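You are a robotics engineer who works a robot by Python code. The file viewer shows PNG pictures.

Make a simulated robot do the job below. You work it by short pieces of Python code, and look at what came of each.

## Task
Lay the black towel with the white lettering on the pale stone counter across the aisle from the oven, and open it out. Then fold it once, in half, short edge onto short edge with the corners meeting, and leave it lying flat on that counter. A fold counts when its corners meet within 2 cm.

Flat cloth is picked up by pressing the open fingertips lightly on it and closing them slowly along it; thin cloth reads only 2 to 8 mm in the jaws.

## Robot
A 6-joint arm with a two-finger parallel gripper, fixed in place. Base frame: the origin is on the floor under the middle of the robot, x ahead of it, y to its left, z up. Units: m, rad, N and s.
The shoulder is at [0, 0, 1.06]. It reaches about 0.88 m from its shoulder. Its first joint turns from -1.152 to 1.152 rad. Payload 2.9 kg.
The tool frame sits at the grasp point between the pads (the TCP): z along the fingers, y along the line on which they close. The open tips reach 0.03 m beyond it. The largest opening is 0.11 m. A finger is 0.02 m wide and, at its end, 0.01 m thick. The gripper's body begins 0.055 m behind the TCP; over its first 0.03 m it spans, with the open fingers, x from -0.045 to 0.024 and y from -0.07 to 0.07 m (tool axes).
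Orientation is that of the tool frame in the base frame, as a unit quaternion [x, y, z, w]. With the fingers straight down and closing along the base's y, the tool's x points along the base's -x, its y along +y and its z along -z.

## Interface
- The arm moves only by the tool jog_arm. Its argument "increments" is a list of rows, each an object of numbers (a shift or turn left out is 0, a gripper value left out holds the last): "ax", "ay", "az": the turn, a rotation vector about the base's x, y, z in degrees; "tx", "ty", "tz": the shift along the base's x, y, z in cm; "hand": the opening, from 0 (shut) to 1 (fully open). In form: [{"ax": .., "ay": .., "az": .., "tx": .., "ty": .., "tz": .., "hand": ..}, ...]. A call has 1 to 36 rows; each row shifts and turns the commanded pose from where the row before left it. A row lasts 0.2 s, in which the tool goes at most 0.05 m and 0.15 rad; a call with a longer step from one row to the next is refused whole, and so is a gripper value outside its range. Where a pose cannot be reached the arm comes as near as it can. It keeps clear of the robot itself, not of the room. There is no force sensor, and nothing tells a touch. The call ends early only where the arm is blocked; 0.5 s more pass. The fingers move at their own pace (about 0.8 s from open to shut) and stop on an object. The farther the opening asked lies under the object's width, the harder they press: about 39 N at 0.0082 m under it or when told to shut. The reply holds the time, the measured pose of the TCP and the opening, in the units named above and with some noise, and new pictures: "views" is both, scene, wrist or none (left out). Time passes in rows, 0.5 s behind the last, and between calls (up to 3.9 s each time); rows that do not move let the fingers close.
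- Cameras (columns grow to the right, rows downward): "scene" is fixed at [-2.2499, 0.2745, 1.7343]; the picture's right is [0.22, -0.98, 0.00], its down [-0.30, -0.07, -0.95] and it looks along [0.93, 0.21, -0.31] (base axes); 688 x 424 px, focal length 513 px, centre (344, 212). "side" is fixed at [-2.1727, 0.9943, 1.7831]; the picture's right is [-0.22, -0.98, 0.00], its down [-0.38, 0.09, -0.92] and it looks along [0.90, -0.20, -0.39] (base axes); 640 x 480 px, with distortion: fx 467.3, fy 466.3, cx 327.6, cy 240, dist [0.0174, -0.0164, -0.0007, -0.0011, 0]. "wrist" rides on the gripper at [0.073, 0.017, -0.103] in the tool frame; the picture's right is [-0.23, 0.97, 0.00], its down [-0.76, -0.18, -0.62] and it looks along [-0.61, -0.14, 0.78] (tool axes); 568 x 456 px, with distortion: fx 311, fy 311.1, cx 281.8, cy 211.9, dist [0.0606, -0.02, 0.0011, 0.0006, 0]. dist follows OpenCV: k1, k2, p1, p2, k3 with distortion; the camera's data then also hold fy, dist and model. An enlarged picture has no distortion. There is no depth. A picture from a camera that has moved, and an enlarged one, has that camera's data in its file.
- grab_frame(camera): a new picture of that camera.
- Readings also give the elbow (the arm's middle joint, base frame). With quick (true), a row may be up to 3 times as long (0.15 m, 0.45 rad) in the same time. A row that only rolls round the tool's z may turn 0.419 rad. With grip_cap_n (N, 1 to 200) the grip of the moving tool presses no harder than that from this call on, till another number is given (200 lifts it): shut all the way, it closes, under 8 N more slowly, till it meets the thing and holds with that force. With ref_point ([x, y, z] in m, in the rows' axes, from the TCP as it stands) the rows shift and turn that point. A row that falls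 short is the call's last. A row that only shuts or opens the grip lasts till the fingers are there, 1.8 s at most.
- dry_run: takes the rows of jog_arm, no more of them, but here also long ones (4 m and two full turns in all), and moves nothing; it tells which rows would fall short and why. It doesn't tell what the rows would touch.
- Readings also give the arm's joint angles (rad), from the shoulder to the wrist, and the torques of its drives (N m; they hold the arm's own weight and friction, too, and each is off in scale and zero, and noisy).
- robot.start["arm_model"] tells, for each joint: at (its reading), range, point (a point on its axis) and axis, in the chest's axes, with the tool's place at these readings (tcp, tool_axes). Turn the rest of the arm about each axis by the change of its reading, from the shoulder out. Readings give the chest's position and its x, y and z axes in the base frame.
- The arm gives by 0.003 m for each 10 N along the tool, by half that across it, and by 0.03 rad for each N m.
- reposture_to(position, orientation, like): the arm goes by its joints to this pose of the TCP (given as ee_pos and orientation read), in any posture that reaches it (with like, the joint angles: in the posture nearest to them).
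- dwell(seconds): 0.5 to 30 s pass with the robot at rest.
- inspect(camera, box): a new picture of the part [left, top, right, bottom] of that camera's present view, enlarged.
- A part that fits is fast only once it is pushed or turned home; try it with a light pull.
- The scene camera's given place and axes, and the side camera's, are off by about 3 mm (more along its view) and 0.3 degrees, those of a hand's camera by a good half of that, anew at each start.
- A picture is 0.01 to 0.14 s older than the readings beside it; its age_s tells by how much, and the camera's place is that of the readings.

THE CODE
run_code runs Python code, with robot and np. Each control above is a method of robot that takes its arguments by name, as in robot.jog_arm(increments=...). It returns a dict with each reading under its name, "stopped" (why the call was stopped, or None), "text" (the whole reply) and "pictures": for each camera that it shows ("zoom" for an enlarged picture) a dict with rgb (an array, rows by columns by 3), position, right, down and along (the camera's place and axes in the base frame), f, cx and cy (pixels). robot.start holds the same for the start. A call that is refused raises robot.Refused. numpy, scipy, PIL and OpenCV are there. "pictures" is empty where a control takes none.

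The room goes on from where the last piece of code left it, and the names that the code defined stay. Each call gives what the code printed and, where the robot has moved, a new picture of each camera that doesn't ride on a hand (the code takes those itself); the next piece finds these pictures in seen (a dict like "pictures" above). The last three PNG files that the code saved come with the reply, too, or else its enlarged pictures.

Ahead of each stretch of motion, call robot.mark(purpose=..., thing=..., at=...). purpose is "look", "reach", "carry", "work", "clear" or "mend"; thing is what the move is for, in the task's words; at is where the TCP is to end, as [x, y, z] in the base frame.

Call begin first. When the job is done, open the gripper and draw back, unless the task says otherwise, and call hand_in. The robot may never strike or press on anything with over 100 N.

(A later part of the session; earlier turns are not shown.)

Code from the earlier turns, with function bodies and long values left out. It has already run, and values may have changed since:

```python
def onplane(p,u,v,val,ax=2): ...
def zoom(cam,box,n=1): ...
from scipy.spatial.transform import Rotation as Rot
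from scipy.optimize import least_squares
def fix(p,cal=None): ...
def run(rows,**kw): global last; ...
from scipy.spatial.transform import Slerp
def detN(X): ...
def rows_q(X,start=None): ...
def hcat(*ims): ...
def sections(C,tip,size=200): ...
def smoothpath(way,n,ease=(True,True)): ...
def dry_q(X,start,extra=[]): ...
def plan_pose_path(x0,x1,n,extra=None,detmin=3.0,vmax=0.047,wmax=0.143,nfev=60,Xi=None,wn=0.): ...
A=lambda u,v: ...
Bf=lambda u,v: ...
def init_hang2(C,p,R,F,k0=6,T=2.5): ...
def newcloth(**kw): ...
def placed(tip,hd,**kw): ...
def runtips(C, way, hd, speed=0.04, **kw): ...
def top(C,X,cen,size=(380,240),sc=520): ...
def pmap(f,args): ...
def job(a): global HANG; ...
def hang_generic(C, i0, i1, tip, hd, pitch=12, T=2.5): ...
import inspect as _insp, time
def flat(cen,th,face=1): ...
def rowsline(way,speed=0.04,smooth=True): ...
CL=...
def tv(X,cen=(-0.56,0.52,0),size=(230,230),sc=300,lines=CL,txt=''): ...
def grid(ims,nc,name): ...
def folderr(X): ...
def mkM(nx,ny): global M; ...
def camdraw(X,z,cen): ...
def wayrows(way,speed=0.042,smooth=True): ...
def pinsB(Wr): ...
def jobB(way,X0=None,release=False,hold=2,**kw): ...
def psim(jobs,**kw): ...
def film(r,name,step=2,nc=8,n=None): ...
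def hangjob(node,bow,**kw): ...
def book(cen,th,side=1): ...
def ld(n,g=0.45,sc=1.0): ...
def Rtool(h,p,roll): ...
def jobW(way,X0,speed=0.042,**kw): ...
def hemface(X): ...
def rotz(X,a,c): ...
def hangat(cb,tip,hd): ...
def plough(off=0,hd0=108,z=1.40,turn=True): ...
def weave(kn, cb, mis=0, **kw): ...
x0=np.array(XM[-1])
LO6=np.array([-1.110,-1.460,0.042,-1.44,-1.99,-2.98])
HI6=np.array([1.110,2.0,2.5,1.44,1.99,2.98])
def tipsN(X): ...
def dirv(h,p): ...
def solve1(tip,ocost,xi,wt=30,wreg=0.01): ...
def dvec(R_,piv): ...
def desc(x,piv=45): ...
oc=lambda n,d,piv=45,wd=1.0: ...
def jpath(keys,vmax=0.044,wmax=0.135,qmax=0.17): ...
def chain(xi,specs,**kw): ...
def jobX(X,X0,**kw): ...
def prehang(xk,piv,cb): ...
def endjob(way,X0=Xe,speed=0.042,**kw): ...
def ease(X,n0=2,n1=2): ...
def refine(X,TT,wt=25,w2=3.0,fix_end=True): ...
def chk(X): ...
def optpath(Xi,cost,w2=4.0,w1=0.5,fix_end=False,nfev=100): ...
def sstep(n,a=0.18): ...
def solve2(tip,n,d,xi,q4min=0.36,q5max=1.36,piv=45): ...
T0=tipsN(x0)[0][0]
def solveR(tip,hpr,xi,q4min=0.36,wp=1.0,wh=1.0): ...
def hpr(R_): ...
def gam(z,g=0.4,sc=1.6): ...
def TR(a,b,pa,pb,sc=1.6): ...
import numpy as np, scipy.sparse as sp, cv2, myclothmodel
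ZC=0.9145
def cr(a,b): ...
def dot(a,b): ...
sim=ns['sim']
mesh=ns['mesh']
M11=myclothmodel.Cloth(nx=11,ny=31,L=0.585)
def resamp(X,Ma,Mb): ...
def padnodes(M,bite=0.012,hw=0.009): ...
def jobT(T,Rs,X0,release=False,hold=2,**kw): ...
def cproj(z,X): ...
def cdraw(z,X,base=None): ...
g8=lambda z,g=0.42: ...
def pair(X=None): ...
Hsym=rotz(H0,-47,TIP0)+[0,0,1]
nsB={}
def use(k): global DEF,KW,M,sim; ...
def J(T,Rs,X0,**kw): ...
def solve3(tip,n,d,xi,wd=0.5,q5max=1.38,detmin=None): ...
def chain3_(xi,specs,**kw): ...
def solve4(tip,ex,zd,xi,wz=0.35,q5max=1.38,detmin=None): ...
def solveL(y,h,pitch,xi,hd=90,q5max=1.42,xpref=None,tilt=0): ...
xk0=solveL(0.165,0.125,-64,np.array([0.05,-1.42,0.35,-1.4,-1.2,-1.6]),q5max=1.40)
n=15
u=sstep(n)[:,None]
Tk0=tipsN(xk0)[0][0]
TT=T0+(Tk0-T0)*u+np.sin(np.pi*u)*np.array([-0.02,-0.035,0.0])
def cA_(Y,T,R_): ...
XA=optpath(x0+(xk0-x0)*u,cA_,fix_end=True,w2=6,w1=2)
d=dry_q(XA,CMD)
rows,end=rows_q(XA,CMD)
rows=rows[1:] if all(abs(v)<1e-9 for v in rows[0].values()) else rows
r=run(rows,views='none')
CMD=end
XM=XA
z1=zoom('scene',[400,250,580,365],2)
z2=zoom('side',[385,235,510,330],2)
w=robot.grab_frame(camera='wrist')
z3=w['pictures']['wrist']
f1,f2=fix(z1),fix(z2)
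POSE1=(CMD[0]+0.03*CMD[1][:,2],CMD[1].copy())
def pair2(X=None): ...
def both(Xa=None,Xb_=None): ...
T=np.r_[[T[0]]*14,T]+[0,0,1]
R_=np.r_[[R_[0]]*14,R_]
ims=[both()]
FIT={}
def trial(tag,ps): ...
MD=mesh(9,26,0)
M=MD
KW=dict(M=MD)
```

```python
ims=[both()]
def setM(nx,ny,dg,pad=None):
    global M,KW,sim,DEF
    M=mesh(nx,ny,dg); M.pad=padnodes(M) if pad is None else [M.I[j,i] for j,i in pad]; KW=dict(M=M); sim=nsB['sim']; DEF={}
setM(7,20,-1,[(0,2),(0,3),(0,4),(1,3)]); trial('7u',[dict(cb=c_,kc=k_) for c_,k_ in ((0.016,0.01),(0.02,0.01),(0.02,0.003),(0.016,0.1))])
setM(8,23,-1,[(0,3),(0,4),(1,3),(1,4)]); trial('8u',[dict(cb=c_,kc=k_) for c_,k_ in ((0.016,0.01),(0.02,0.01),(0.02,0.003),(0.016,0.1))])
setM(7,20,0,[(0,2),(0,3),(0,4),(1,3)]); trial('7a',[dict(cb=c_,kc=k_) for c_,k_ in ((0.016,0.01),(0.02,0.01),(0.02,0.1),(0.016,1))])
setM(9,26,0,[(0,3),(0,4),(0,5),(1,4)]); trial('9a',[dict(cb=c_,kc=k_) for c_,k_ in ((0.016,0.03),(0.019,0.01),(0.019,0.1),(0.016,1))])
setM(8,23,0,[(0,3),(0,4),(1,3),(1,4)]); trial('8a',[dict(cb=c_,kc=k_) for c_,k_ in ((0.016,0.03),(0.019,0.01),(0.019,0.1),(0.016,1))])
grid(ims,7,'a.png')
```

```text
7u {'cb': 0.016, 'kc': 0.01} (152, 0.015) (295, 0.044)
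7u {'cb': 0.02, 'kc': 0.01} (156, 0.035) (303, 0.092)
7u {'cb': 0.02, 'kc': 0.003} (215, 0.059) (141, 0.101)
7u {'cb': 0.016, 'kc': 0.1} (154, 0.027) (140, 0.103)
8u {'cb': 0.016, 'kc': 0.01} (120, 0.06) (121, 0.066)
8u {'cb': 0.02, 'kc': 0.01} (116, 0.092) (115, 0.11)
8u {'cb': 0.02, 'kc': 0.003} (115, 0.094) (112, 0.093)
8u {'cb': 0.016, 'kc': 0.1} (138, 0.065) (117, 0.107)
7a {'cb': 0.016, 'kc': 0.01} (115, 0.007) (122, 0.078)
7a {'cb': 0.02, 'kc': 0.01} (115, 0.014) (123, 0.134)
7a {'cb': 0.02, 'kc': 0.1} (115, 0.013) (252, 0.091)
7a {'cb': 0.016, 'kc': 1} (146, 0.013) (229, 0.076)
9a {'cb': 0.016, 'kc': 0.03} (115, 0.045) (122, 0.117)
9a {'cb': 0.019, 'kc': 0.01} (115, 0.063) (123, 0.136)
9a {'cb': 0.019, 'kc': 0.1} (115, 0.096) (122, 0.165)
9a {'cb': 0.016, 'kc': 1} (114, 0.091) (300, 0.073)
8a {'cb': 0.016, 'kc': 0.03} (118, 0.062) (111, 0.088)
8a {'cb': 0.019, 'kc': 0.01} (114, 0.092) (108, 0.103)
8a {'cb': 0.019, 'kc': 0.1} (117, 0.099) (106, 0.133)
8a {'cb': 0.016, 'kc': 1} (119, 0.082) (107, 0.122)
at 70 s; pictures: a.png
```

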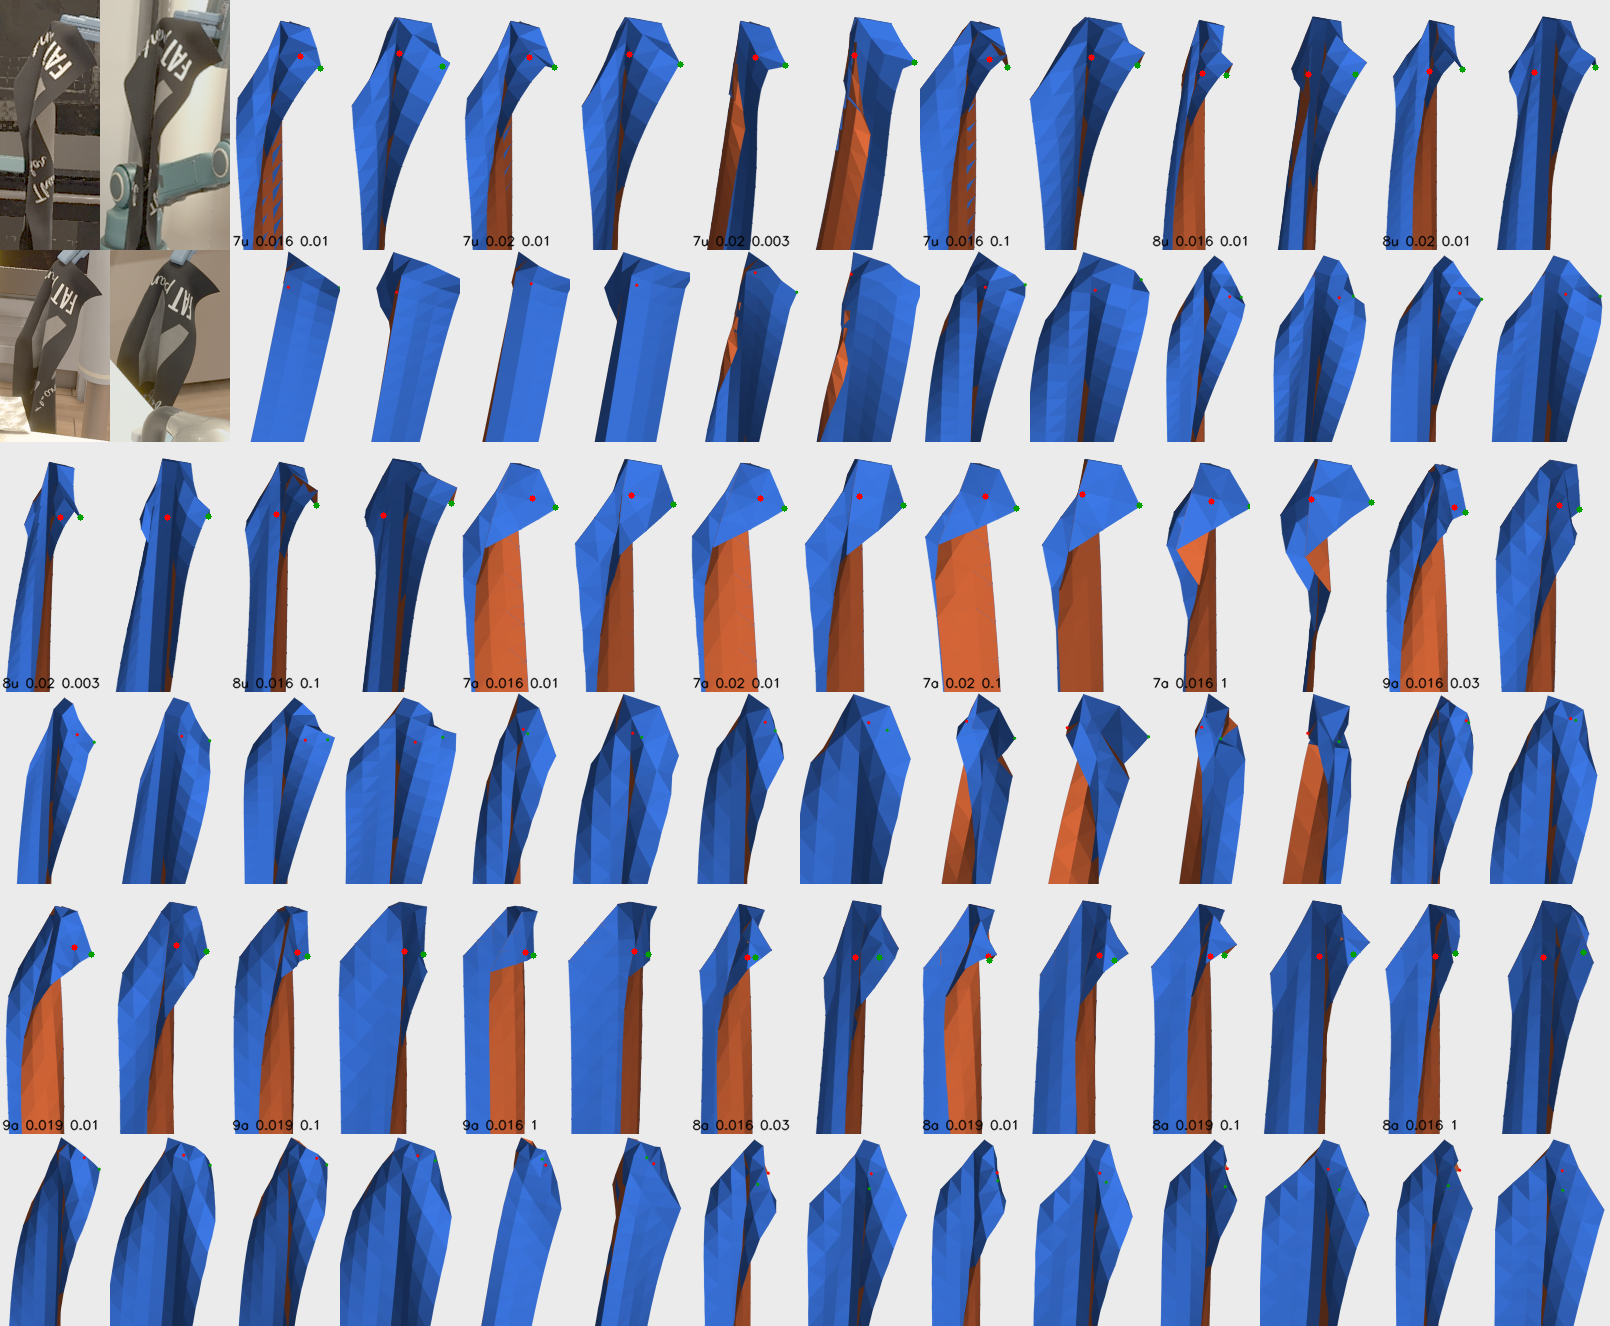

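```python
rng=np.random.default_rng(0)
def searchL(y,h,hd,pitch,seeds,q5max=1.40):
    out=[]
    for xi in seeds:
        def f(x):
            T,R_=tipsN(x); T,R_=T[0],R_[0]
            return np.r_[80*(T[1]-y),80*(T[2]-ZC-h),6*(R_[:,0]-dirv(hd+90,0)),2*(R_[:,2]-dirv(hd,pitch)),0.3*(T[0]+0.7),20*(x[1]-LO6[1])*max(0,0.36-x[2]),30*max(0,abs(x[3])-q5max),30*max(0,0.06-x[2]),30*max(0,-1.97-x[4])]
        s=least_squares(f,np.clip(xi,LO6+1e-4,HI6-1e-4),bounds=(LO6,HI6)); out.append((s.cost,s.x))
    return min(out,key=lambda a:a[0])[1]
for hd,seeds in ((265,[np.array([0.5,-1.45,0.3,-0.9,-1.95,1.8])]),(250,[np.array([0.5,-1.45,0.3,-0.9,-1.95,1.8])]),(235,[np.array([0.5,-1.45,0.3,1.3,-1.3,-1.8])]),(80,[np.array([0.4,-1.45,0.3,1.0,-1.95,0.6])])):
    for h in (0.06,0.13):
        for y in (0.2,0.3,0.38):
            x=searchL(y,h,hd,-65,seeds); print(hd,desc(x,0),tipsN(x)[1][0][:,0].round(2))
```

```text
265 tip [-0.614  0.2    0.974] h 0.060 z(261, -76) n(265, 14) d(261, -76) q[ 0.34 -1.42  0.13 -0.64 -1.97  2.28] det 5.7 [ 1.   -0.09 -0.02]
265 tip [-0.569  0.3    0.974] h 0.060 z(260, -78) n(265, 12) d(260, -78) q[ 0.51 -1.42  0.13 -0.53 -1.97  2.22] det 4.5 [ 1.   -0.09 -0.02]
265 tip [-0.517  0.38   0.974] h 0.060 z(260, -79) n(265, 11) d(260, -79) q[ 0.65 -1.42  0.12 -0.44 -1.97  2.16] det 3.7 [ 1.   -0.09 -0.02]
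265 tip [-0.624  0.2    1.044] h 0.129 z(232, -83) n(265, 6) d(232, -83) q[ 0.32 -1.34  0.2  -0.29 -1.97  2.65] det 0.2 [ 0.99 -0.09 -0.06]
265 tip [-0.582  0.3    1.044] h 0.129 z(219, -85) n(265, 3) d(219, -85) q[ 0.48 -1.34  0.2  -0.19 -1.97  2.57] det -0.4 [ 0.99 -0.09 -0.06]
265 tip [-0.533  0.38   1.044] h 0.129 z(204, -87) n(265, 2) d(204, -87) q[ 0.63 -1.34  0.2  -0.13 -1.97  2.48] det -0.7 [ 0.99 -0.09 -0.05]
250 tip [-0.621  0.2    0.974] h 0.060 z(247, -73) n(250, 17) d(247, -73) q[ 0.35 -1.43  0.15 -0.85 -1.97  2.34] det 7.7 [ 0.94 -0.35 -0.01]
250 tip [-0.574  0.3    0.974] h 0.060 z(246, -75) n(250, 15) d(246, -75) q[ 0.51 -1.43  0.14 -0.71 -1.97  2.31] det 6.3 [ 0.94 -0.35 -0.02]
250 tip [-0.522  0.38   0.974] h 0.060 z(246, -77) n(250, 13) d(246, -77) q[ 0.66 -1.42  0.13 -0.61 -1.97  2.26] det 5.2 [ 0.94 -0.35 -0.02]
250 tip [-0.627  0.2    1.044] h 0.129 z(231, -79) n(250, 10) d(231, -79) q[ 0.33 -1.35  0.21 -0.47 -1.97  2.74] det 1.5 [ 0.93 -0.35 -0.06]
250 tip [-0.583  0.3    1.044] h 0.129 z(223, -82) n(250, 7) d(223, -82) q[ 0.49 -1.34  0.2  -0.35 -1.97  2.69] det 0.6 [ 0.93 -0.35 -0.06]
250 tip [-0.533  0.38   1.044] h 0.129 z(214, -84) n(250, 5) d(214, -84) q[ 0.63 -1.34  0.2  -0.26 -1.97  2.63] det -0.0 [ 0.94 -0.35 -0.06]
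235 tip [-0.675  0.199  0.973] h 0.058 z(213, -55) n(235, 33) d(213, -55) q[ 0.54 -1.43  0.06  1.4  -1.02 -1.55] det 7.3 [ 0.73 -0.66 -0.18]
235 tip [-0.62   0.299  0.972] h 0.057 z(185, -70) n(235, 14) d(185, -70) q[ 0.61 -1.39  0.06  1.4  -1.34 -1.68] det 11.1 [ 0.75 -0.6  -0.26]
235 tip [-0.55   0.38   0.974] h 0.060 z(68, -87) n(234, -2) d(68, -87) q[ 0.6  -1.44  0.18  0.14 -1.88 -2.98] det -0.0 [ 0.81 -0.59 -0.01]
235 tip [-0.691  0.198  1.042] h 0.128 z(215, -38) n(235, 50) d(215, -38) q[ 0.6  -1.39  0.06  1.41 -0.73 -1.5 ] det 3.1 [ 0.67 -0.72 -0.17]
235 tip [-0.644  0.298  1.041] h 0.126 z(199, -51) n(235, 34) d(199, -51) q[ 0.7  -1.34  0.06  1.41 -0.99 -1.62] det 6.7 [ 0.64 -0.7  -0.31]
235 tip [-0.537  0.38   1.044] h 0.129 z(94, -86) n(234, -3) d(94, -86) q[ 0.61 -1.36  0.23  0.15 -1.97 -2.98] det -1.4 [ 0.81 -0.59 -0.05]
80 tip [-0.624  0.2    0.974] h 0.060 z(82, -72) n(80, 18) d(82, -72) q[ 0.27 -1.44  0.16  0.93 -1.97  0.78] det 8.6 [-0.99  0.17  0.01]
80 tip [-0.588  0.3    0.974] h 0.060 z(81, -69) n(80, 21) d(81, -69) q[ 0.43 -1.44  0.17  1.08 -1.97  0.77] det 10.0 [-0.99  0.17  0.01]
80 tip [-0.547  0.38   0.974] h 0.060 z(80, -67) n(80, 23) d(80, -67) q[ 0.57 -1.45  0.19  1.23 -1.97  0.78] det 10.9 [-0.98  0.17  0.  ]
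80 tip [-0.628  0.2    1.044] h 0.129 z(95, -77) n(80, 12) d(95, -77) q[ 0.29 -1.35  0.21  0.54 -1.97  0.38] det 2.1 [-0.99  0.16  0.06]
80 tip [-0.592  0.3    1.044] h 0.129 z(90, -74) n(80, 15) d(90, -74) q[ 0.44 -1.36  0.23  0.67 -1.97  0.35] det 3.3 [-0.99  0.16  0.04]
80 tip [-0.549  0.38   1.044] h 0.130 z(86, -71) n(80, 18) d(86, -71) q[ 0.57 -1.37  0.25  0.8  -1.97  0.33] det 4.2 [-0.99  0.16  0.03]
at 70 s; pictures: none, as the robot has not moved
```

```python
ENS=[('7u',(7,20,-1,[(0,2),(0,3),(0,4),(1,3)]),dict(cb=0.016,kc=0.1)),('7a',(7,20,0,[(0,2),(0,3),(0,4),(1,3)]),dict(cb=0.016,kc=0.01)),('7a',(7,20,0,[(0,2),(0,3),(0,4),(1,3)]),dict(cb=0.02,kc=0.01)),
     ('8u',(8,23,-1,[(0,3),(0,4),(1,3),(1,4)]),dict(cb=0.02,kc=0.01)),('8u',(8,23,-1,[(0,3),(0,4),(1,3),(1,4)]),dict(cb=0.016,kc=0.1)),('9a',(9,26,0,[(0,3),(0,4),(0,5),(1,4)]),dict(cb=0.016,kc=0.03)),('A',None,dict(cb=0.013,shear=0.02))]
def useE(i):
    global DEF
    tag,ms,p=ENS[i]
    if ms is None: use('A')
    else: setM(*ms)
    DEF=dict(p); return tag+str(p['cb'])
S1=[FIT[t,tuple(p.values())][1] for t,ms,p in ENS]
def cart(keys,vmax=0.042,wmax=0.135):
    P=np.array([k[0] for k in keys],float); Rr=Rot.from_matrix([k[1] for k in keys])
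    s=np.r_[0,np.cumsum(np.maximum(np.linalg.norm(np.diff(P,axis=0),axis=1)/vmax,(Rr[1:]*Rr[:-1].inv()).magnitude()/wmax)+np.array([k[2] if len(k)>2 else 0 for k in keys[1:]]))]
    u=np.linspace(0,s[-1],int(np.ceil(s[-1]))+1); return np.stack([np.interp(u,s,P[:,a]) for a in range(3)],1),Slerp(s,Rr)(u).as_matrix()
def RZ(z,n):
    z=dirv(*z); y=dirv(n,0); y=y-(y@z)/z[2]*np.array([0,0,1.]); y/=np.linalg.norm(y); return np.c_[np.cross(y,z),y,z]
def opt(pre,k1,k2,k3,h):
    ks=[POSE1]+[((-0.64,0.15,ZC+h),r_) for r_ in pre]+[((-0.62,0.17,ZC+h),k1),((-0.62,0.171,ZC+h),k1,5),((-0.59,0.30,ZC+h),k2),((-0.58,0.40,ZC+h),k3),((-0.6,0.66,ZC+0.12),k3)]
    return cart(ks)
OP={}
for h in (0.06,0.12):
    OP['O1',h]=opt([],RZ((115,-48),115),RZ((108,-48),108),RZ((101,-47),100),h)
    OP['O2',h]=opt([],RZ((85,-73),80),RZ((85,-71),80),RZ((100,-66),82),h)
    OP['O4',h]=opt([],RZ((130,-58),90),RZ((122,-56),88),RZ((115,-50),85),h)
    OP['O3',h]=opt([RZ((100,-80),60),RZ((0,-86),340)],RZ((250,-78),260),RZ((245,-80),260),RZ((190,-78),260),h)
OP['O2',0.2]=opt([],RZ((110,-78),80),RZ((105,-74),80),RZ((110,-66),82),0.2)
OP['O3',0.2]=opt([RZ((100,-80),60),RZ((0,-86),340)],RZ((200,-84),260),RZ((190,-84),260),RZ((170,-75),260),0.2)
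OP=dict(sorted(OP.items())); ims=[]; t=time.time()
for i in range(len(ENS)):
    tag=useE(i); js=[J(T,R_,S1[i]) for T,R_ in OP.values()]; R=psim(js,**KW)
    for key,r,j in zip(OP,R,js):
        X=r[min(len(r)-1,len(j['T']))]; ims.append(tv(X,cen=(-0.6,0.47,0),lines=CL[:1],size=(130,150),sc=300,txt=f'{tag} {key[0]} {key[1]}'))
print(time.time()-t); grid(ims,len(OP),'b.png')
```

```text
151.61045694351196
at 70 s; pictures: b.png
```

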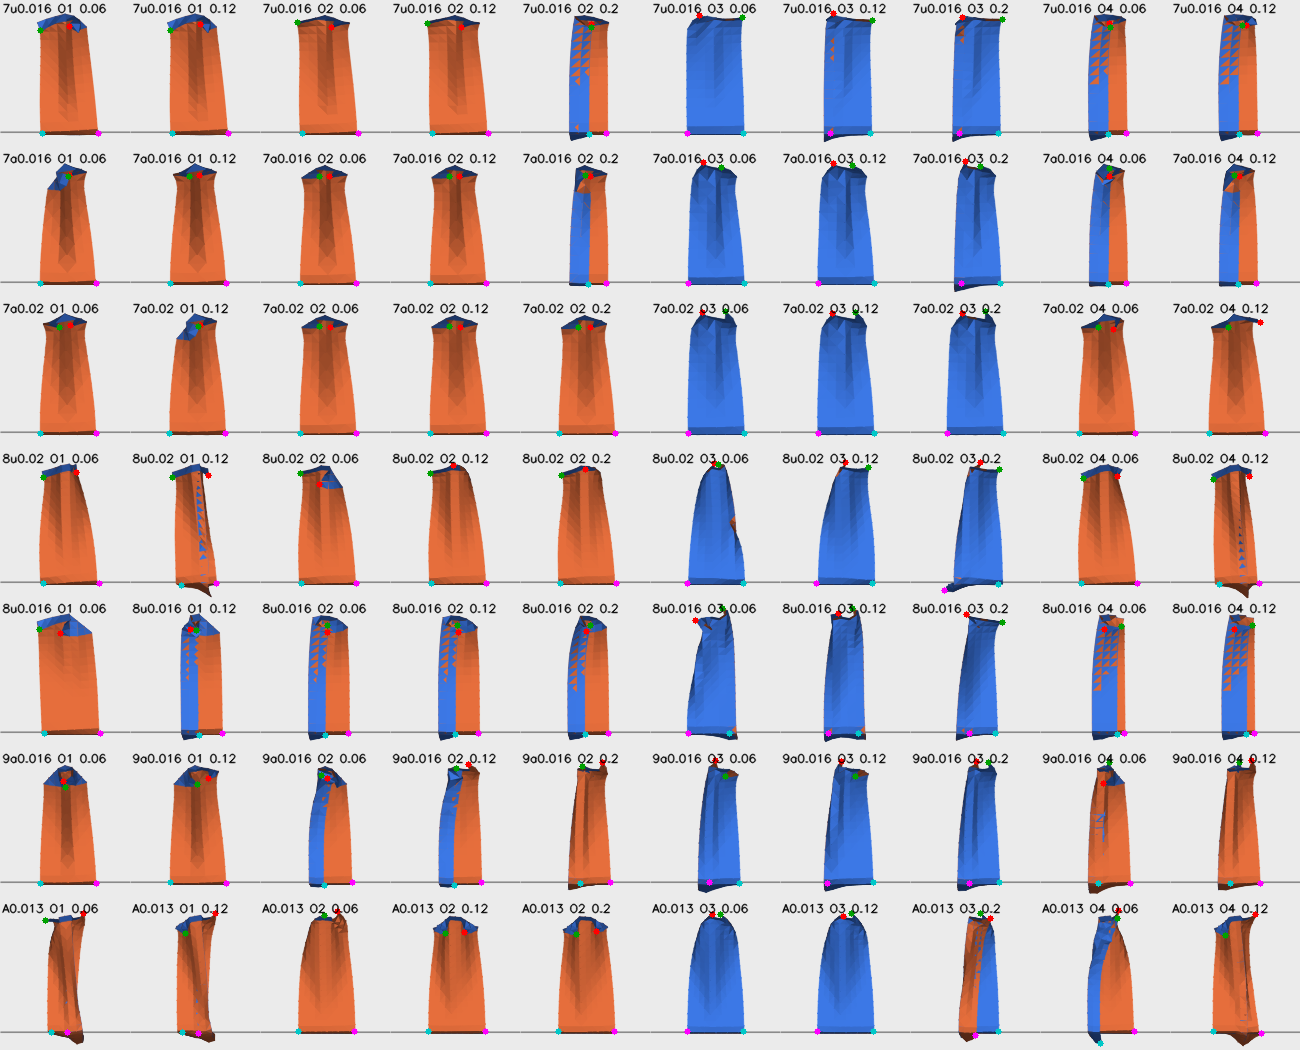

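```python
xc=XM[-1].copy(); print(xc)
def solve5(tip,xi,hd=None,wl=6.0,wh=0.6,wp=0.3,q5max=1.40,q4min=0.06):
    """tips exact; held edge level (weight wl), facing heading near hd (weight wh), fingers as steep as they can be"""
    tip=np.array(tip)
    def f(x):
        T,R_=tipsN(x); T,R_=T[0],R_[0]; ex=np.arctan2(R_[1,0],R_[0,0])%(2*np.pi)
        return np.r_[150*(T-tip),wl*R_[2,0],wh*(ex-np.radians(hd+90)),wp*(R_[2,2]+1),0.003*(x-xi),20*(x[1]-LO6[1])*max(0,0.36-x[2])*(0.02 if abs(x[3])>1.1 else 1),30*max(0,abs(x[3])-q5max),30*max(0,q4min-x[2])]
    return least_squares(f,np.clip(xi,LO6+1e-4,HI6-1e-4),bounds=(LO6,HI6)).x
def mk(specs,xi=None):
    ks=[xc if xi is None else xi]
    for tip,hd,wl in specs: ks.append(solve5(tip,ks[-1],hd,wl))
    return ks
far=[((-0.50,0.705,ZC+0.12),75,0.7),((-0.405,0.77,ZC+0.125),67,0.6)]
VV={}
for h in (0.05,0.07):
    VV['a',h]=mk([((-0.68,0.22,ZC+h+0.01),90,6),((-0.65,0.30,ZC+h),90,6),((-0.605,0.40,ZC+h+0.005),90,6),((-0.585,0.58,ZC+0.105),85,2)]+far)
    VV['b',h]=mk([((-0.695,0.22,ZC+h+0.015),90,6),((-0.69,0.30,ZC+h+0.005),90,6),((-0.68,0.42,ZC+h+0.025),90,3),((-0.63,0.58,ZC+0.12),85,1)]+far)
    VV['c',h]=mk([((-0.68,0.22,ZC+h+0.01),90,6),((-0.66,0.30,ZC+h),90,6),((-0.67,0.40,ZC+h+0.02),90,2),((-0.67,0.53,ZC+0.12),85,1),((-0.60,0.63,ZC+0.125),80,0.8)]+far)
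for k in (('a',0.05),('b',0.07),('c',0.07)): print(k); [print('  ',desc(x,0),round(float(np.degrees(np.arcsin(tipsN(x)[1][0][2,0]))))) for x in VV[k]]
ims=[]; t=time.time(); RES={}
for i in range(len(ENS)):
    tag=useE(i); js=[J(*tipsN(ease(jpath(ks))),S1[i],release=True) for ks in VV.values()]; R=psim(js,**KW)
    for key,r,j in zip(VV,R,js): RES[i,key]=r; ims.append(tv(r[-1],cen=(-0.54,0.55,0),size=(170,190),sc=270,txt=f'{tag} {key[0]} {key[1]}'+' %.0f'%(100*M.cover(r[-1]))))
print(time.time()-t); grid(ims,len(VV),'b.png')
```

```text
[-0.0586 -1.3991  0.126  -1.4014 -0.8726 -1.9668]
('a', 0.05)
   tip [-0.703  0.165  1.039] h 0.124 z(121, -44) n(119, 46) d(121, -44) q[-0.06 -1.4   0.13 -1.4  -0.87 -1.97] det 7.7 1
   tip [-0.68   0.22   0.975] h 0.060 z(111, -48) n(110, 42) d(111, -48) q[ 0.02 -1.46  0.06 -1.38 -0.88 -1.82] det 5.3 0
   tip [-0.65   0.3    0.965] h 0.050 z(106, -52) n(106, 38) d(106, -52) q[ 0.17 -1.46  0.06 -1.34 -0.96 -1.84] det 6.3 0
   tip [-0.605  0.4    0.97 ] h 0.055 z(99, -50) n(99, 40) d(99, -50) q[ 0.32 -1.46  0.06 -1.29 -0.94 -1.83] det 5.7 0
   tip [-0.585  0.58   1.02 ] h 0.105 z(108, -35) n(105, 55) d(108, -35) q[ 0.59 -1.46  0.06 -0.75 -0.74 -1.68] det -1.5 1
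   tip [-0.5    0.705  1.035] h 0.120 z(113, -31) n(82, 55) d(113, -31) q[ 0.86 -1.46  0.06 -0.34 -0.7  -1.34] det -5.0 15
   tip [-0.405  0.77   1.04 ] h 0.125 z(108, -30) n(66, 53) d(108, -30) q[ 1.01 -1.46  0.06 -0.28 -0.68 -1.21] det -5.4 21
('b', 0.07)
   tip [-0.703  0.165  1.039] h 0.124 z(121, -44) n(119, 46) d(121, -44) q[-0.06 -1.4   0.13 -1.4  -0.87 -1.97] det 7.7 1
   tip [-0.695  0.22   1.   ] h 0.085 z(112, -39) n(111, 51) d(112, -39) q[-0.01 -1.46  0.06 -1.34 -0.74 -1.78] det 3.1 0
   tip [-0.69  0.3   0.99] h 0.075 z(113, -43) n(113, 47) d(113, -43) q[ 0.14 -1.46  0.06 -1.18 -0.83 -1.78] det 3.5 0
   tip [-0.68  0.42  1.01] h 0.095 z(115, -37) n(114, 53) d(115, -37) q[ 0.33 -1.46  0.06 -0.92 -0.76 -1.72] det 0.4 1
   tip [-0.63   0.58   1.035] h 0.120 z(120, -31) n(105, 58) d(120, -31) q[ 0.62 -1.46  0.06 -0.48 -0.69 -1.52] det -4.2 7
   tip [-0.5    0.705  1.035] h 0.120 z(113, -31) n(82, 55) d(113, -31) q[ 0.86 -1.46  0.06 -0.34 -0.7  -1.34] det -5.0 15
   tip [-0.405  0.77   1.04 ] h 0.125 z(108, -30) n(66, 53) d(108, -30) q[ 1.01 -1.46  0.06 -0.28 -0.68 -1.21] det -5.4 21
('c', 0.07)
   tip [-0.703  0.165  1.039] h 0.124 z(121, -44) n(119, 46) d(121, -44) q[-0.06 -1.4   0.13 -1.4  -0.87 -1.97] det 7.7 1
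   tip [-0.68   0.22   0.994] h 0.080 z(110, -44) n(110, 46) d(110, -44) q[ 0.01 -1.44  0.06 -1.4  -0.82 -1.82] det 4.4 0
   tip [-0.66   0.3    0.985] h 0.070 z(106, -44) n(105, 46) d(106, -44) q[ 0.13 -1.46  0.06 -1.34 -0.83 -1.8 ] det 4.4 0
   tip [-0.67   0.4    1.005] h 0.090 z(111, -39) n(108, 51) d(111, -39) q[ 0.29 -1.46  0.06 -1.04 -0.77 -1.73] det 1.6 1
   tip [-0.67   0.53   1.035] h 0.120 z(124, -31) n(107, 58) d(124, -31) q[ 0.53 -1.46  0.06 -0.5  -0.69 -1.51] det -4.0 8
   tip [-0.6   0.63  1.04] h 0.125 z(124, -30) n(96, 57) d(124, -30) q[ 0.73 -1.46  0.06 -0.28 -0.68 -1.37] det -5.4 13
   tip [-0.5    0.705  1.035] h 0.120 z(113, -31) n(82, 55) d(113, -31) q[ 0.86 -1.46  0.06 -0.34 -0.7  -1.34] det -5.0 15
   tip [-0.405  0.77   1.04 ] h 0.125 z(108, -30) n(66, 53) d(108, -30) q[ 1.01 -1.46  0.06 -0.28 -0.68 -1.21] det -5.4 21
95.92801785469055
at 70 s; pictures: b.png
```

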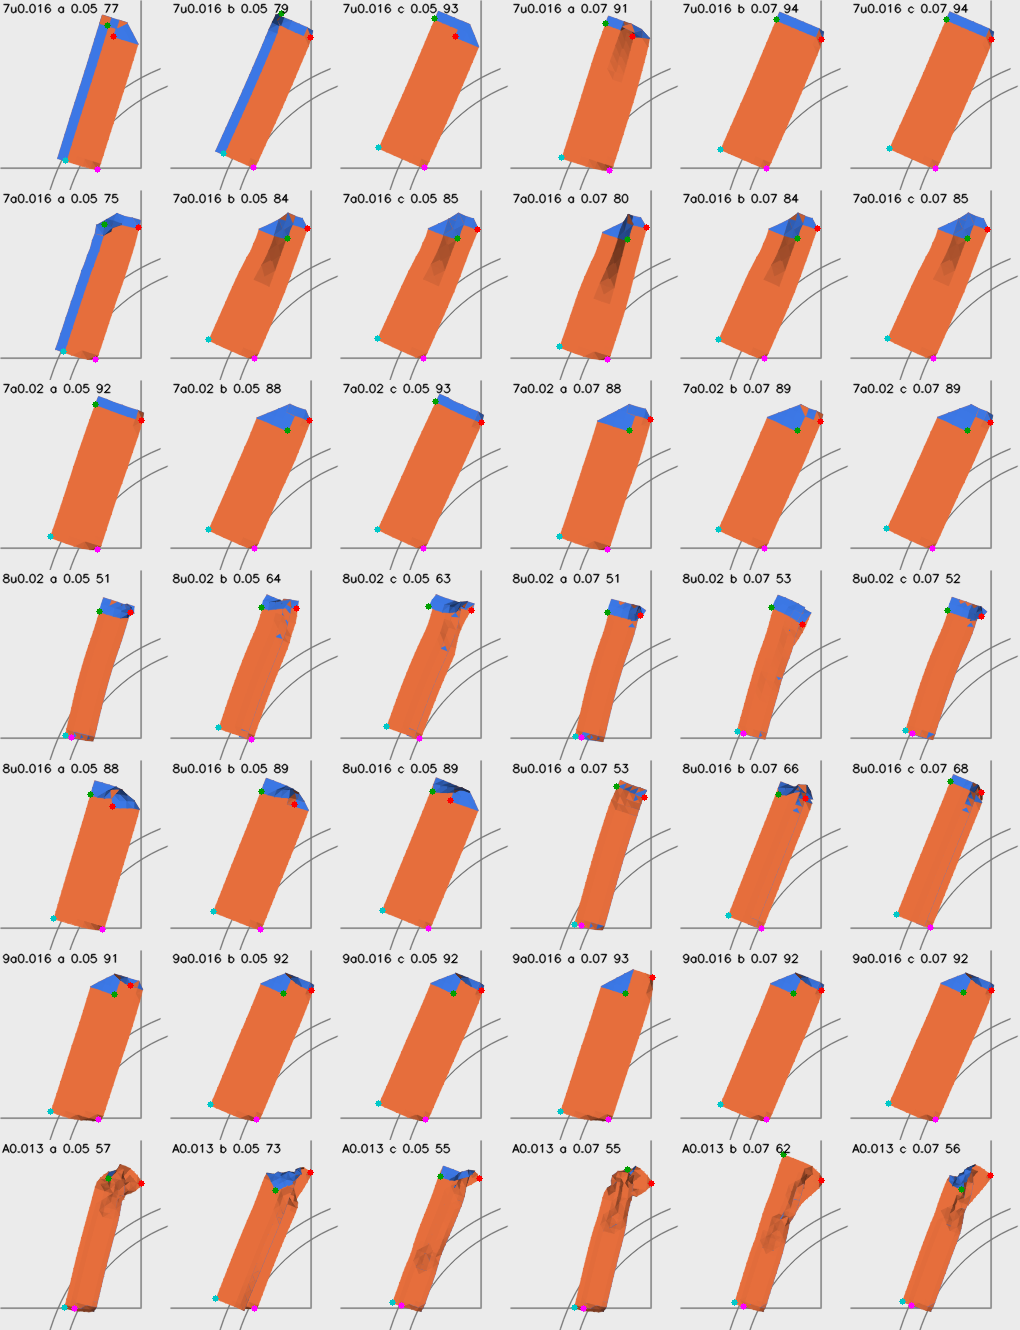

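```python
ks=VV['c',0.05]; [print(desc(x,0)) for x in ks]
XP=ease(jpath(ks[:4]+[solve5((-0.672,0.425,ZC+0.08),ks[3],90,2)],vmax=0.034))
print(chk(XP)); print((tipsN(XP)[0]-[0,0,ZC]).round(3).tolist()); d=dry_q(XP,CMD); print(d)
def go(X,purpose,thing='black towel with the white lettering',hand=None,extra=[],**kw):
    global CMD,XM,last_r
    rows,end=rows_q(X,CMD)
    if all(abs(v)<2e-3 for v in rows[0].values()) and hand is None and len(rows)>1:
        rows,end=rows_q(X[1:],CMD)
    if hand is not None:
        hh=np.broadcast_to(hand,len(rows))
        for r_,h_ in zip(rows,hh): r_['hand']=float(h_)
    robot.mark(purpose=purpose,thing=thing,at=[float(v) for v in end[0]])
    r=run(rows+list(extra),views='none',**kw); CMD=end; XM=X; last_r=r; print('stopped:',r['stopped'],' want',end[0].round(4),X[-1].round(3)); return r
if d=='every row is in reach': r=go(XP,'work')
```

```text
tip [-0.703  0.165  1.039] h 0.124 z(121, -44) n(119, 46) d(121, -44) q[-0.06 -1.4   0.13 -1.4  -0.87 -1.97] det 7.7
tip [-0.68   0.22   0.975] h 0.060 z(111, -48) n(110, 42) d(111, -48) q[ 0.02 -1.46  0.06 -1.38 -0.88 -1.82] det 5.3
tip [-0.66   0.3    0.965] h 0.050 z(109, -52) n(109, 38) d(109, -52) q[ 0.17 -1.46  0.06 -1.28 -0.98 -1.83] det 6.1
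tip [-0.67   0.4    0.985] h 0.070 z(116, -46) n(111, 44) d(116, -46) q[ 0.32 -1.46  0.06 -0.95 -0.91 -1.72] det 2.4
tip [-0.67   0.53   1.035] h 0.120 z(124, -31) n(107, 58) d(124, -31) q[ 0.53 -1.46  0.06 -0.5  -0.69 -1.51] det -4.0
tip [-0.6   0.63  1.04] h 0.125 z(124, -30) n(96, 57) d(124, -30) q[ 0.73 -1.46  0.06 -0.28 -0.68 -1.37] det -5.4
tip [-0.5    0.705  1.035] h 0.120 z(113, -31) n(82, 55) d(113, -31) q[ 0.86 -1.46  0.06 -0.34 -0.7  -1.34] det -5.0
tip [-0.405  0.77   1.04 ] h 0.125 z(108, -30) n(66, 53) d(108, -30) q[ 1.01 -1.46  0.06 -0.28 -0.68 -1.21] det -5.4
rows 12 step 0.030 rot 0.063 dq 0.11 det 1.1..7.7
[[-0.703, 0.165, 0.124], [-0.701, 0.169, 0.116], [-0.696, 0.177, 0.097], [-0.688, 0.195, 0.072], [-0.68, 0.221, 0.061], [-0.673, 0.249, 0.056], [-0.665, 0.277, 0.051], [-0.659, 0.306, 0.05], [-0.66, 0.337, 0.054], [-0.665, 0.366, 0.061], [-0.67, 0.396, 0.069], [-0.672, 0.415, 0.076], [-0.672, 0.425, 0.08]]
every row is in reach
t: 72.8
ee_pos: [-0.6615, 0.4065, 1.0143]
orientation: [-0.189, 0.896, 0.39, -0.102]
opening: 0.0017
joint angles: [0.36, -1.464, 0.0, 0.07, -0.878, -0.862, -1.707]
joint torques: [0.41, 18.61, 0.16, 6.66, 0.12, 0.75, 0.04]
elbow: [-0.3374, 0.1275, 1.1265]
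joints allow a turn about the tool's z of: [4.538, -1.222]
chest position: [-0.0004, 0.0, 1.0611]
chest axes: [[1.0, 0.0, 0.0], [0.0, 1.0, 0.0], [0.0, 0.0, 1.0]]
stopped: None  want [-0.6621  0.4052  1.0147] [ 0.357 -1.46   0.06  -0.878 -0.857 -1.701]
at 73 s; pictures: scene, side
```

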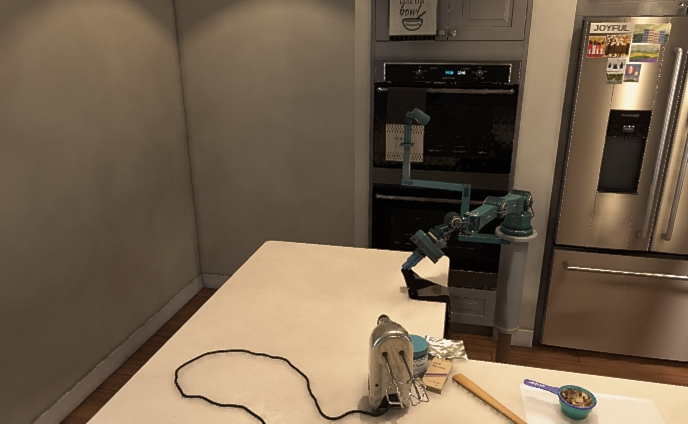

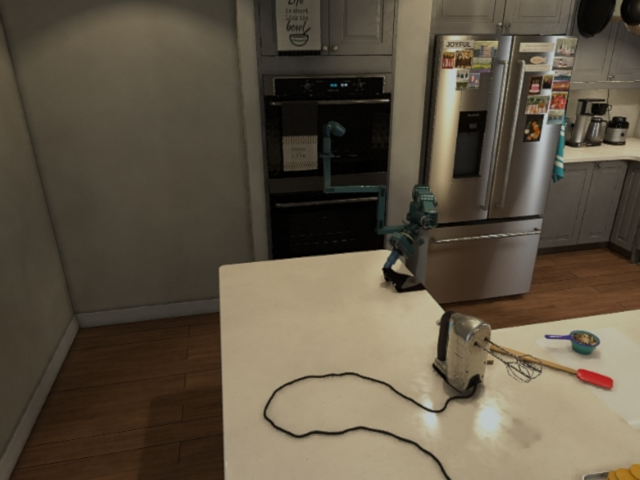

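```python
def look3(b1,b2,g=0.4,wr=True,n=2):
    global z1,z2,z3,f1,f2
    z1=zoom('scene',b1,n); z2=zoom('side',b2,n); f1,f2=fix(z1),fix(z2); gam(z1,g).save('a.png'); gam(z2,g).save('b.png')
    if wr: z3=robot.grab_frame(camera='wrist')['pictures']['wrist']; gam(z3,0.5,2).save('c.png')
look3([355,245,500,345],[355,235,460,315])
```

```text
at 76 s; pictures: a.png, b.png, c.png
```

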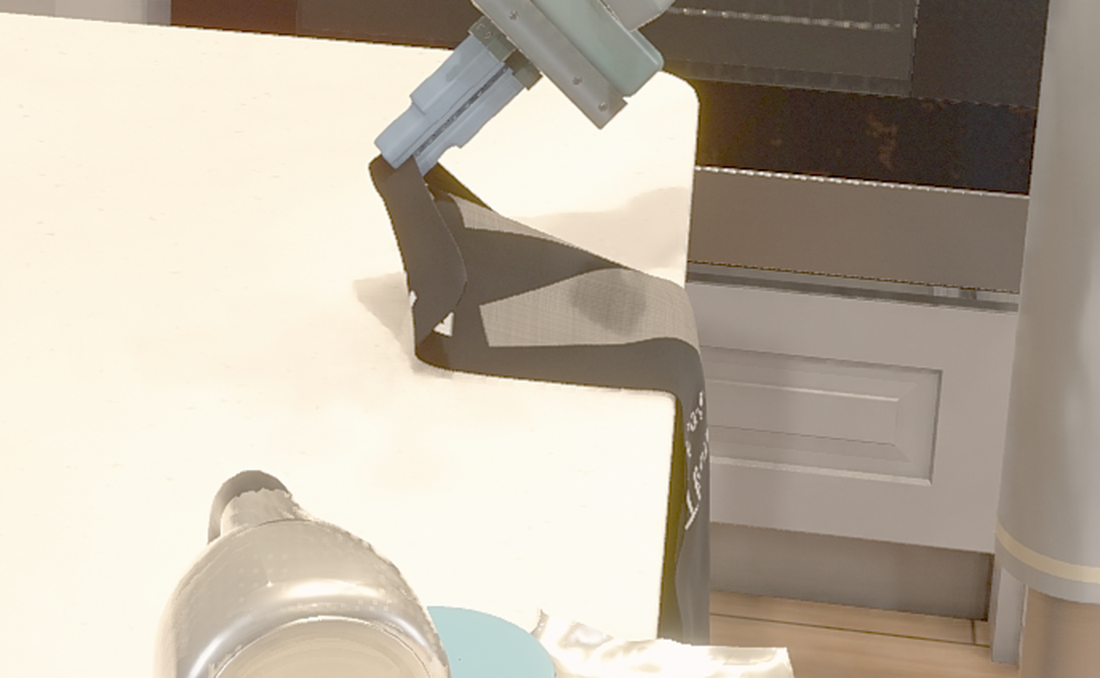

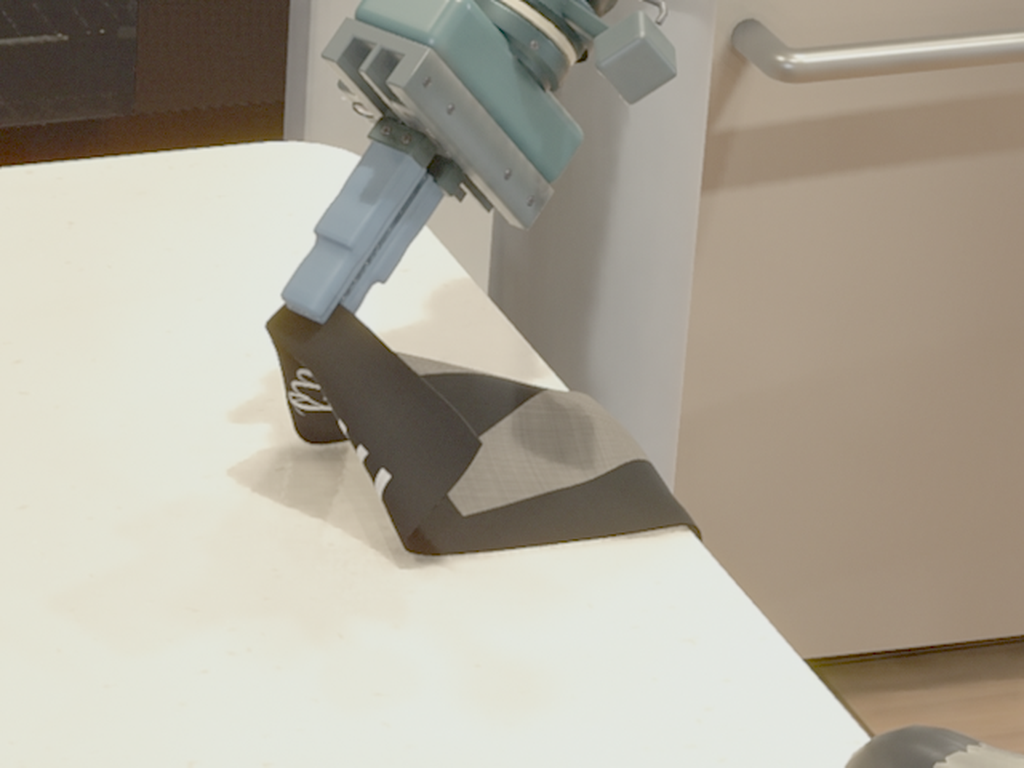

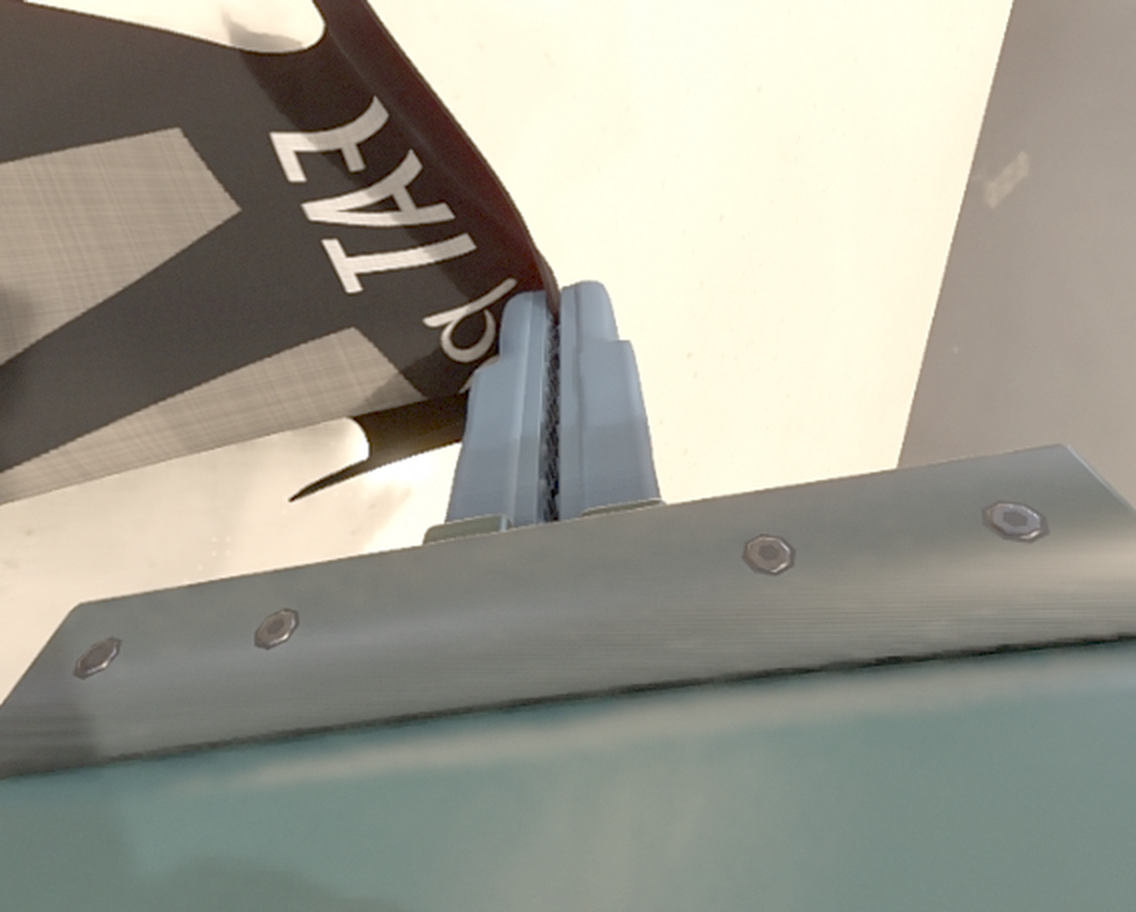

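```python
def P3(a,b): o=TR(a,b,f1,f2); return o[0].round(4),round(o[1][0],4)
def PP(z,a,zz=ZC+0.002,sc=1.6): return np.array(onplane(z,(a[0]+0.5)/sc-0.5,(a[1]+0.5)/sc-0.5,zz)).round(4)
print('near edge at counter edge',P3((677,393),(697,530)),PP(f1,(675,391)),PP(f2,(692,525)))
print('ridge',P3((678,283),(570,392)),'crotch',P3((615,268),(545,391)))
print('pants hip',P3((672,337),(640,460)),'cuff',P3((485,345),(462,516)),P3((480,306),(445,495)))
print('near foot',P3((420,358),(412,552)),'far foot',PP(f2,(310,442)))
print('corner',P3((465,281),(481,443)))
ZP2=(f1,f2,z3)
def pair3(X=None):
    a=g8(f1) if X is None else cdraw(f1,X); b=g8(f2) if X is None else cdraw(f2,X)
    return cv2.resize(np.vstack([a[70:400,180:480],b[150:400,150:450]]),None,fx=0.66,fy=0.66,interpolation=cv2.INTER_AREA)
ims=[pair3()]; S2=[]; T,R_=tipsN(XP)
for i in range(len(ENS)):
    tag=useE(i); rs=sim([J(T,R_,S1[i],extra=1.0,mu=m,mucc=m) for m in (0.4,0.9)],**KW); S2.append([r[-1].astype(float) for r in rs])
    for r in rs: im=pair3(r[-1]); cv2.putText(im,tag,(2,12),0,0.42,(0,0,0),1,16); ims.append(im)
grid(ims,8,'a.png')
```

```text
near edge at counter edge (array([-0.7327,  0.2807,  0.9158]), 0.0013) [-0.7295  0.2816  0.9165] [-0.732   0.2826  0.9165]
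ridge (array([-0.6113,  0.2843,  0.915 ]), 0.0002) crotch (array([-0.655 ,  0.3152,  0.9414]), 0.0001)
pants hip (array([-0.6852,  0.285 ,  0.9218]), 0.0003) cuff (array([-0.7159,  0.3736,  0.9233]), 0.0002) (array([-0.7075,  0.3783,  0.9344]), 0.0051)
near foot (array([-0.7384,  0.4031,  0.9239]), 0.0009) far foot [-0.6316  0.4069  0.9165]
corner (array([-0.7496,  0.3823,  0.9741]), 0.0)
at 76 s; pictures: a.png
```

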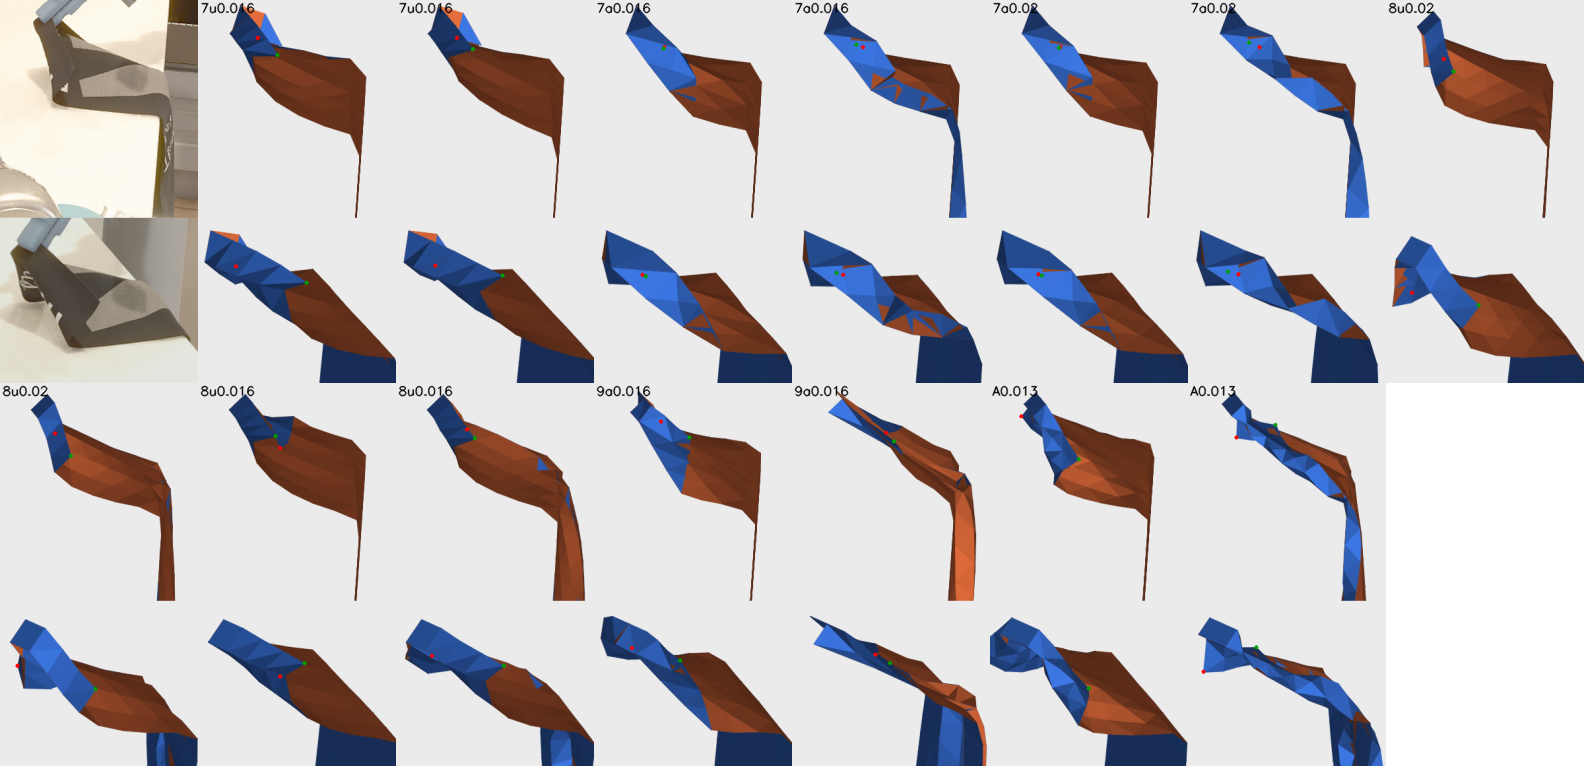

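```python
def width(X):
    h=X[M.I[-1]]; return np.linalg.norm(h[0]-h[-1])
def biased(T,R_,b): return T,Rot.from_euler('z',b,degrees=True).as_matrix()@R_
xc=XM[-1].copy(); T,R_=tipsN(XP); CAND=[]; ims=[pair3()]
for i in range(len(ENS)):
    tag=useE(i); ps=[(b,m) for b in (10,22) for m in (0.35,0.7)]
    js=[]
    for b,m in ps:
        Tb,Rb=biased(T,R_,b); js.append(J(Tb,Rb,rotz(S1[i],b,T[0]),extra=1.0,mu=m,mucc=m))
    for (b,m),r in zip(ps,psim(js,**KW)):
        X=r[-1].astype(float); row=np.argmin(np.abs(X[M.I[:,M.nx//2],1]-0.29)+np.abs(X[M.I[:,M.nx//2],2]-ZC)); s=X[M.I[row]]
        print(len(CAND),tag,b,m,'x at edge',(s[:,0]*1000).round().astype(int).tolist()); CAND.append((i,b,m,X))
```

```text
0 7u0.016 10 0.35 x at edge [-590, -621, -651, -682, -713, -744, -713]
1 7u0.016 10 0.7 x at edge [-584, -614, -644, -675, -706, -737, -768]
2 7u0.016 22 0.35 x at edge [-589, -619, -650, -681, -712, -743, -712]
3 7u0.016 22 0.7 x at edge [-588, -619, -649, -680, -711, -743, -712]
4 7a0.016 10 0.35 x at edge [-592, -620, -648, -676, -704, -732, -761]
5 7a0.016 10 0.7 x at edge [-595, -622, -649, -676, -703, -733, -705]
6 7a0.016 22 0.35 x at edge [-594, -622, -651, -678, -706, -734, -764]
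7 7a0.016 22 0.7 x at edge [-595, -623, -650, -677, -704, -734, -706]
8 7a0.02 10 0.35 x at edge [-591, -620, -648, -676, -704, -732, -762]
9 7a0.02 10 0.7 x at edge [-592, -620, -647, -674, -701, -728, -758]
10 7a0.02 22 0.35 x at edge [-594, -622, -651, -678, -707, -735, -764]
11 7a0.02 22 0.7 x at edge [-593, -622, -649, -675, -702, -730, -759]
12 8u0.02 10 0.35 x at edge [-654, -676, -665, -645, -670, -694, -719, -745]
13 8u0.02 10 0.7 x at edge [-667, -679, -662, -640, -665, -688, -713, -739]
14 8u0.02 22 0.35 x at edge [-701, -683, -663, -643, -668, -692, -717, -743]
15 8u0.02 22 0.7 x at edge [-702, -681, -661, -643, -667, -692, -717, -743]
16 8u0.016 10 0.35 x at edge [-618, -645, -671, -645, -672, -698, -725, -751]
17 8u0.016 10 0.7 x at edge [-651, -674, -653, -628, -653, -679, -705, -731]
18 8u0.016 22 0.35 x at edge [-706, -681, -655, -629, -655, -681, -708, -734]
19 8u0.016 22 0.7 x at edge [-703, -679, -652, -626, -652, -678, -705, -731]
20 9a0.016 10 0.35 x at edge [-586, -608, -630, -651, -672, -693, -715, -737, -760]
21 9a0.016 10 0.7 x at edge [-585, -607, -629, -650, -670, -691, -712, -734, -757]
22 9a0.016 22 0.35 x at edge [-586, -608, -630, -651, -672, -694, -715, -737, -760]
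23 9a0.016 22 0.7 x at edge [-590, -612, -633, -655, -676, -697, -719, -697, -674]
24 A0.013 10 0.35 x at edge [-626, -644, -662, -654, -637, -655, -671, -689, -707, -725, -743]
25 A0.013 10 0.7 x at edge [-641, -657, -669, -656, -640, -657, -673, -690, -707, -725, -744]
26 A0.013 22 0.35 x at edge [-652, -666, -674, -656, -638, -655, -673, -690, -708, -727, -745]
27 A0.013 22 0.7 x at edge [-671, -683, -670, -655, -640, -658, -676, -692, -710, -728, -746]
at 76 s; pictures: none, as the robot has not moved
```

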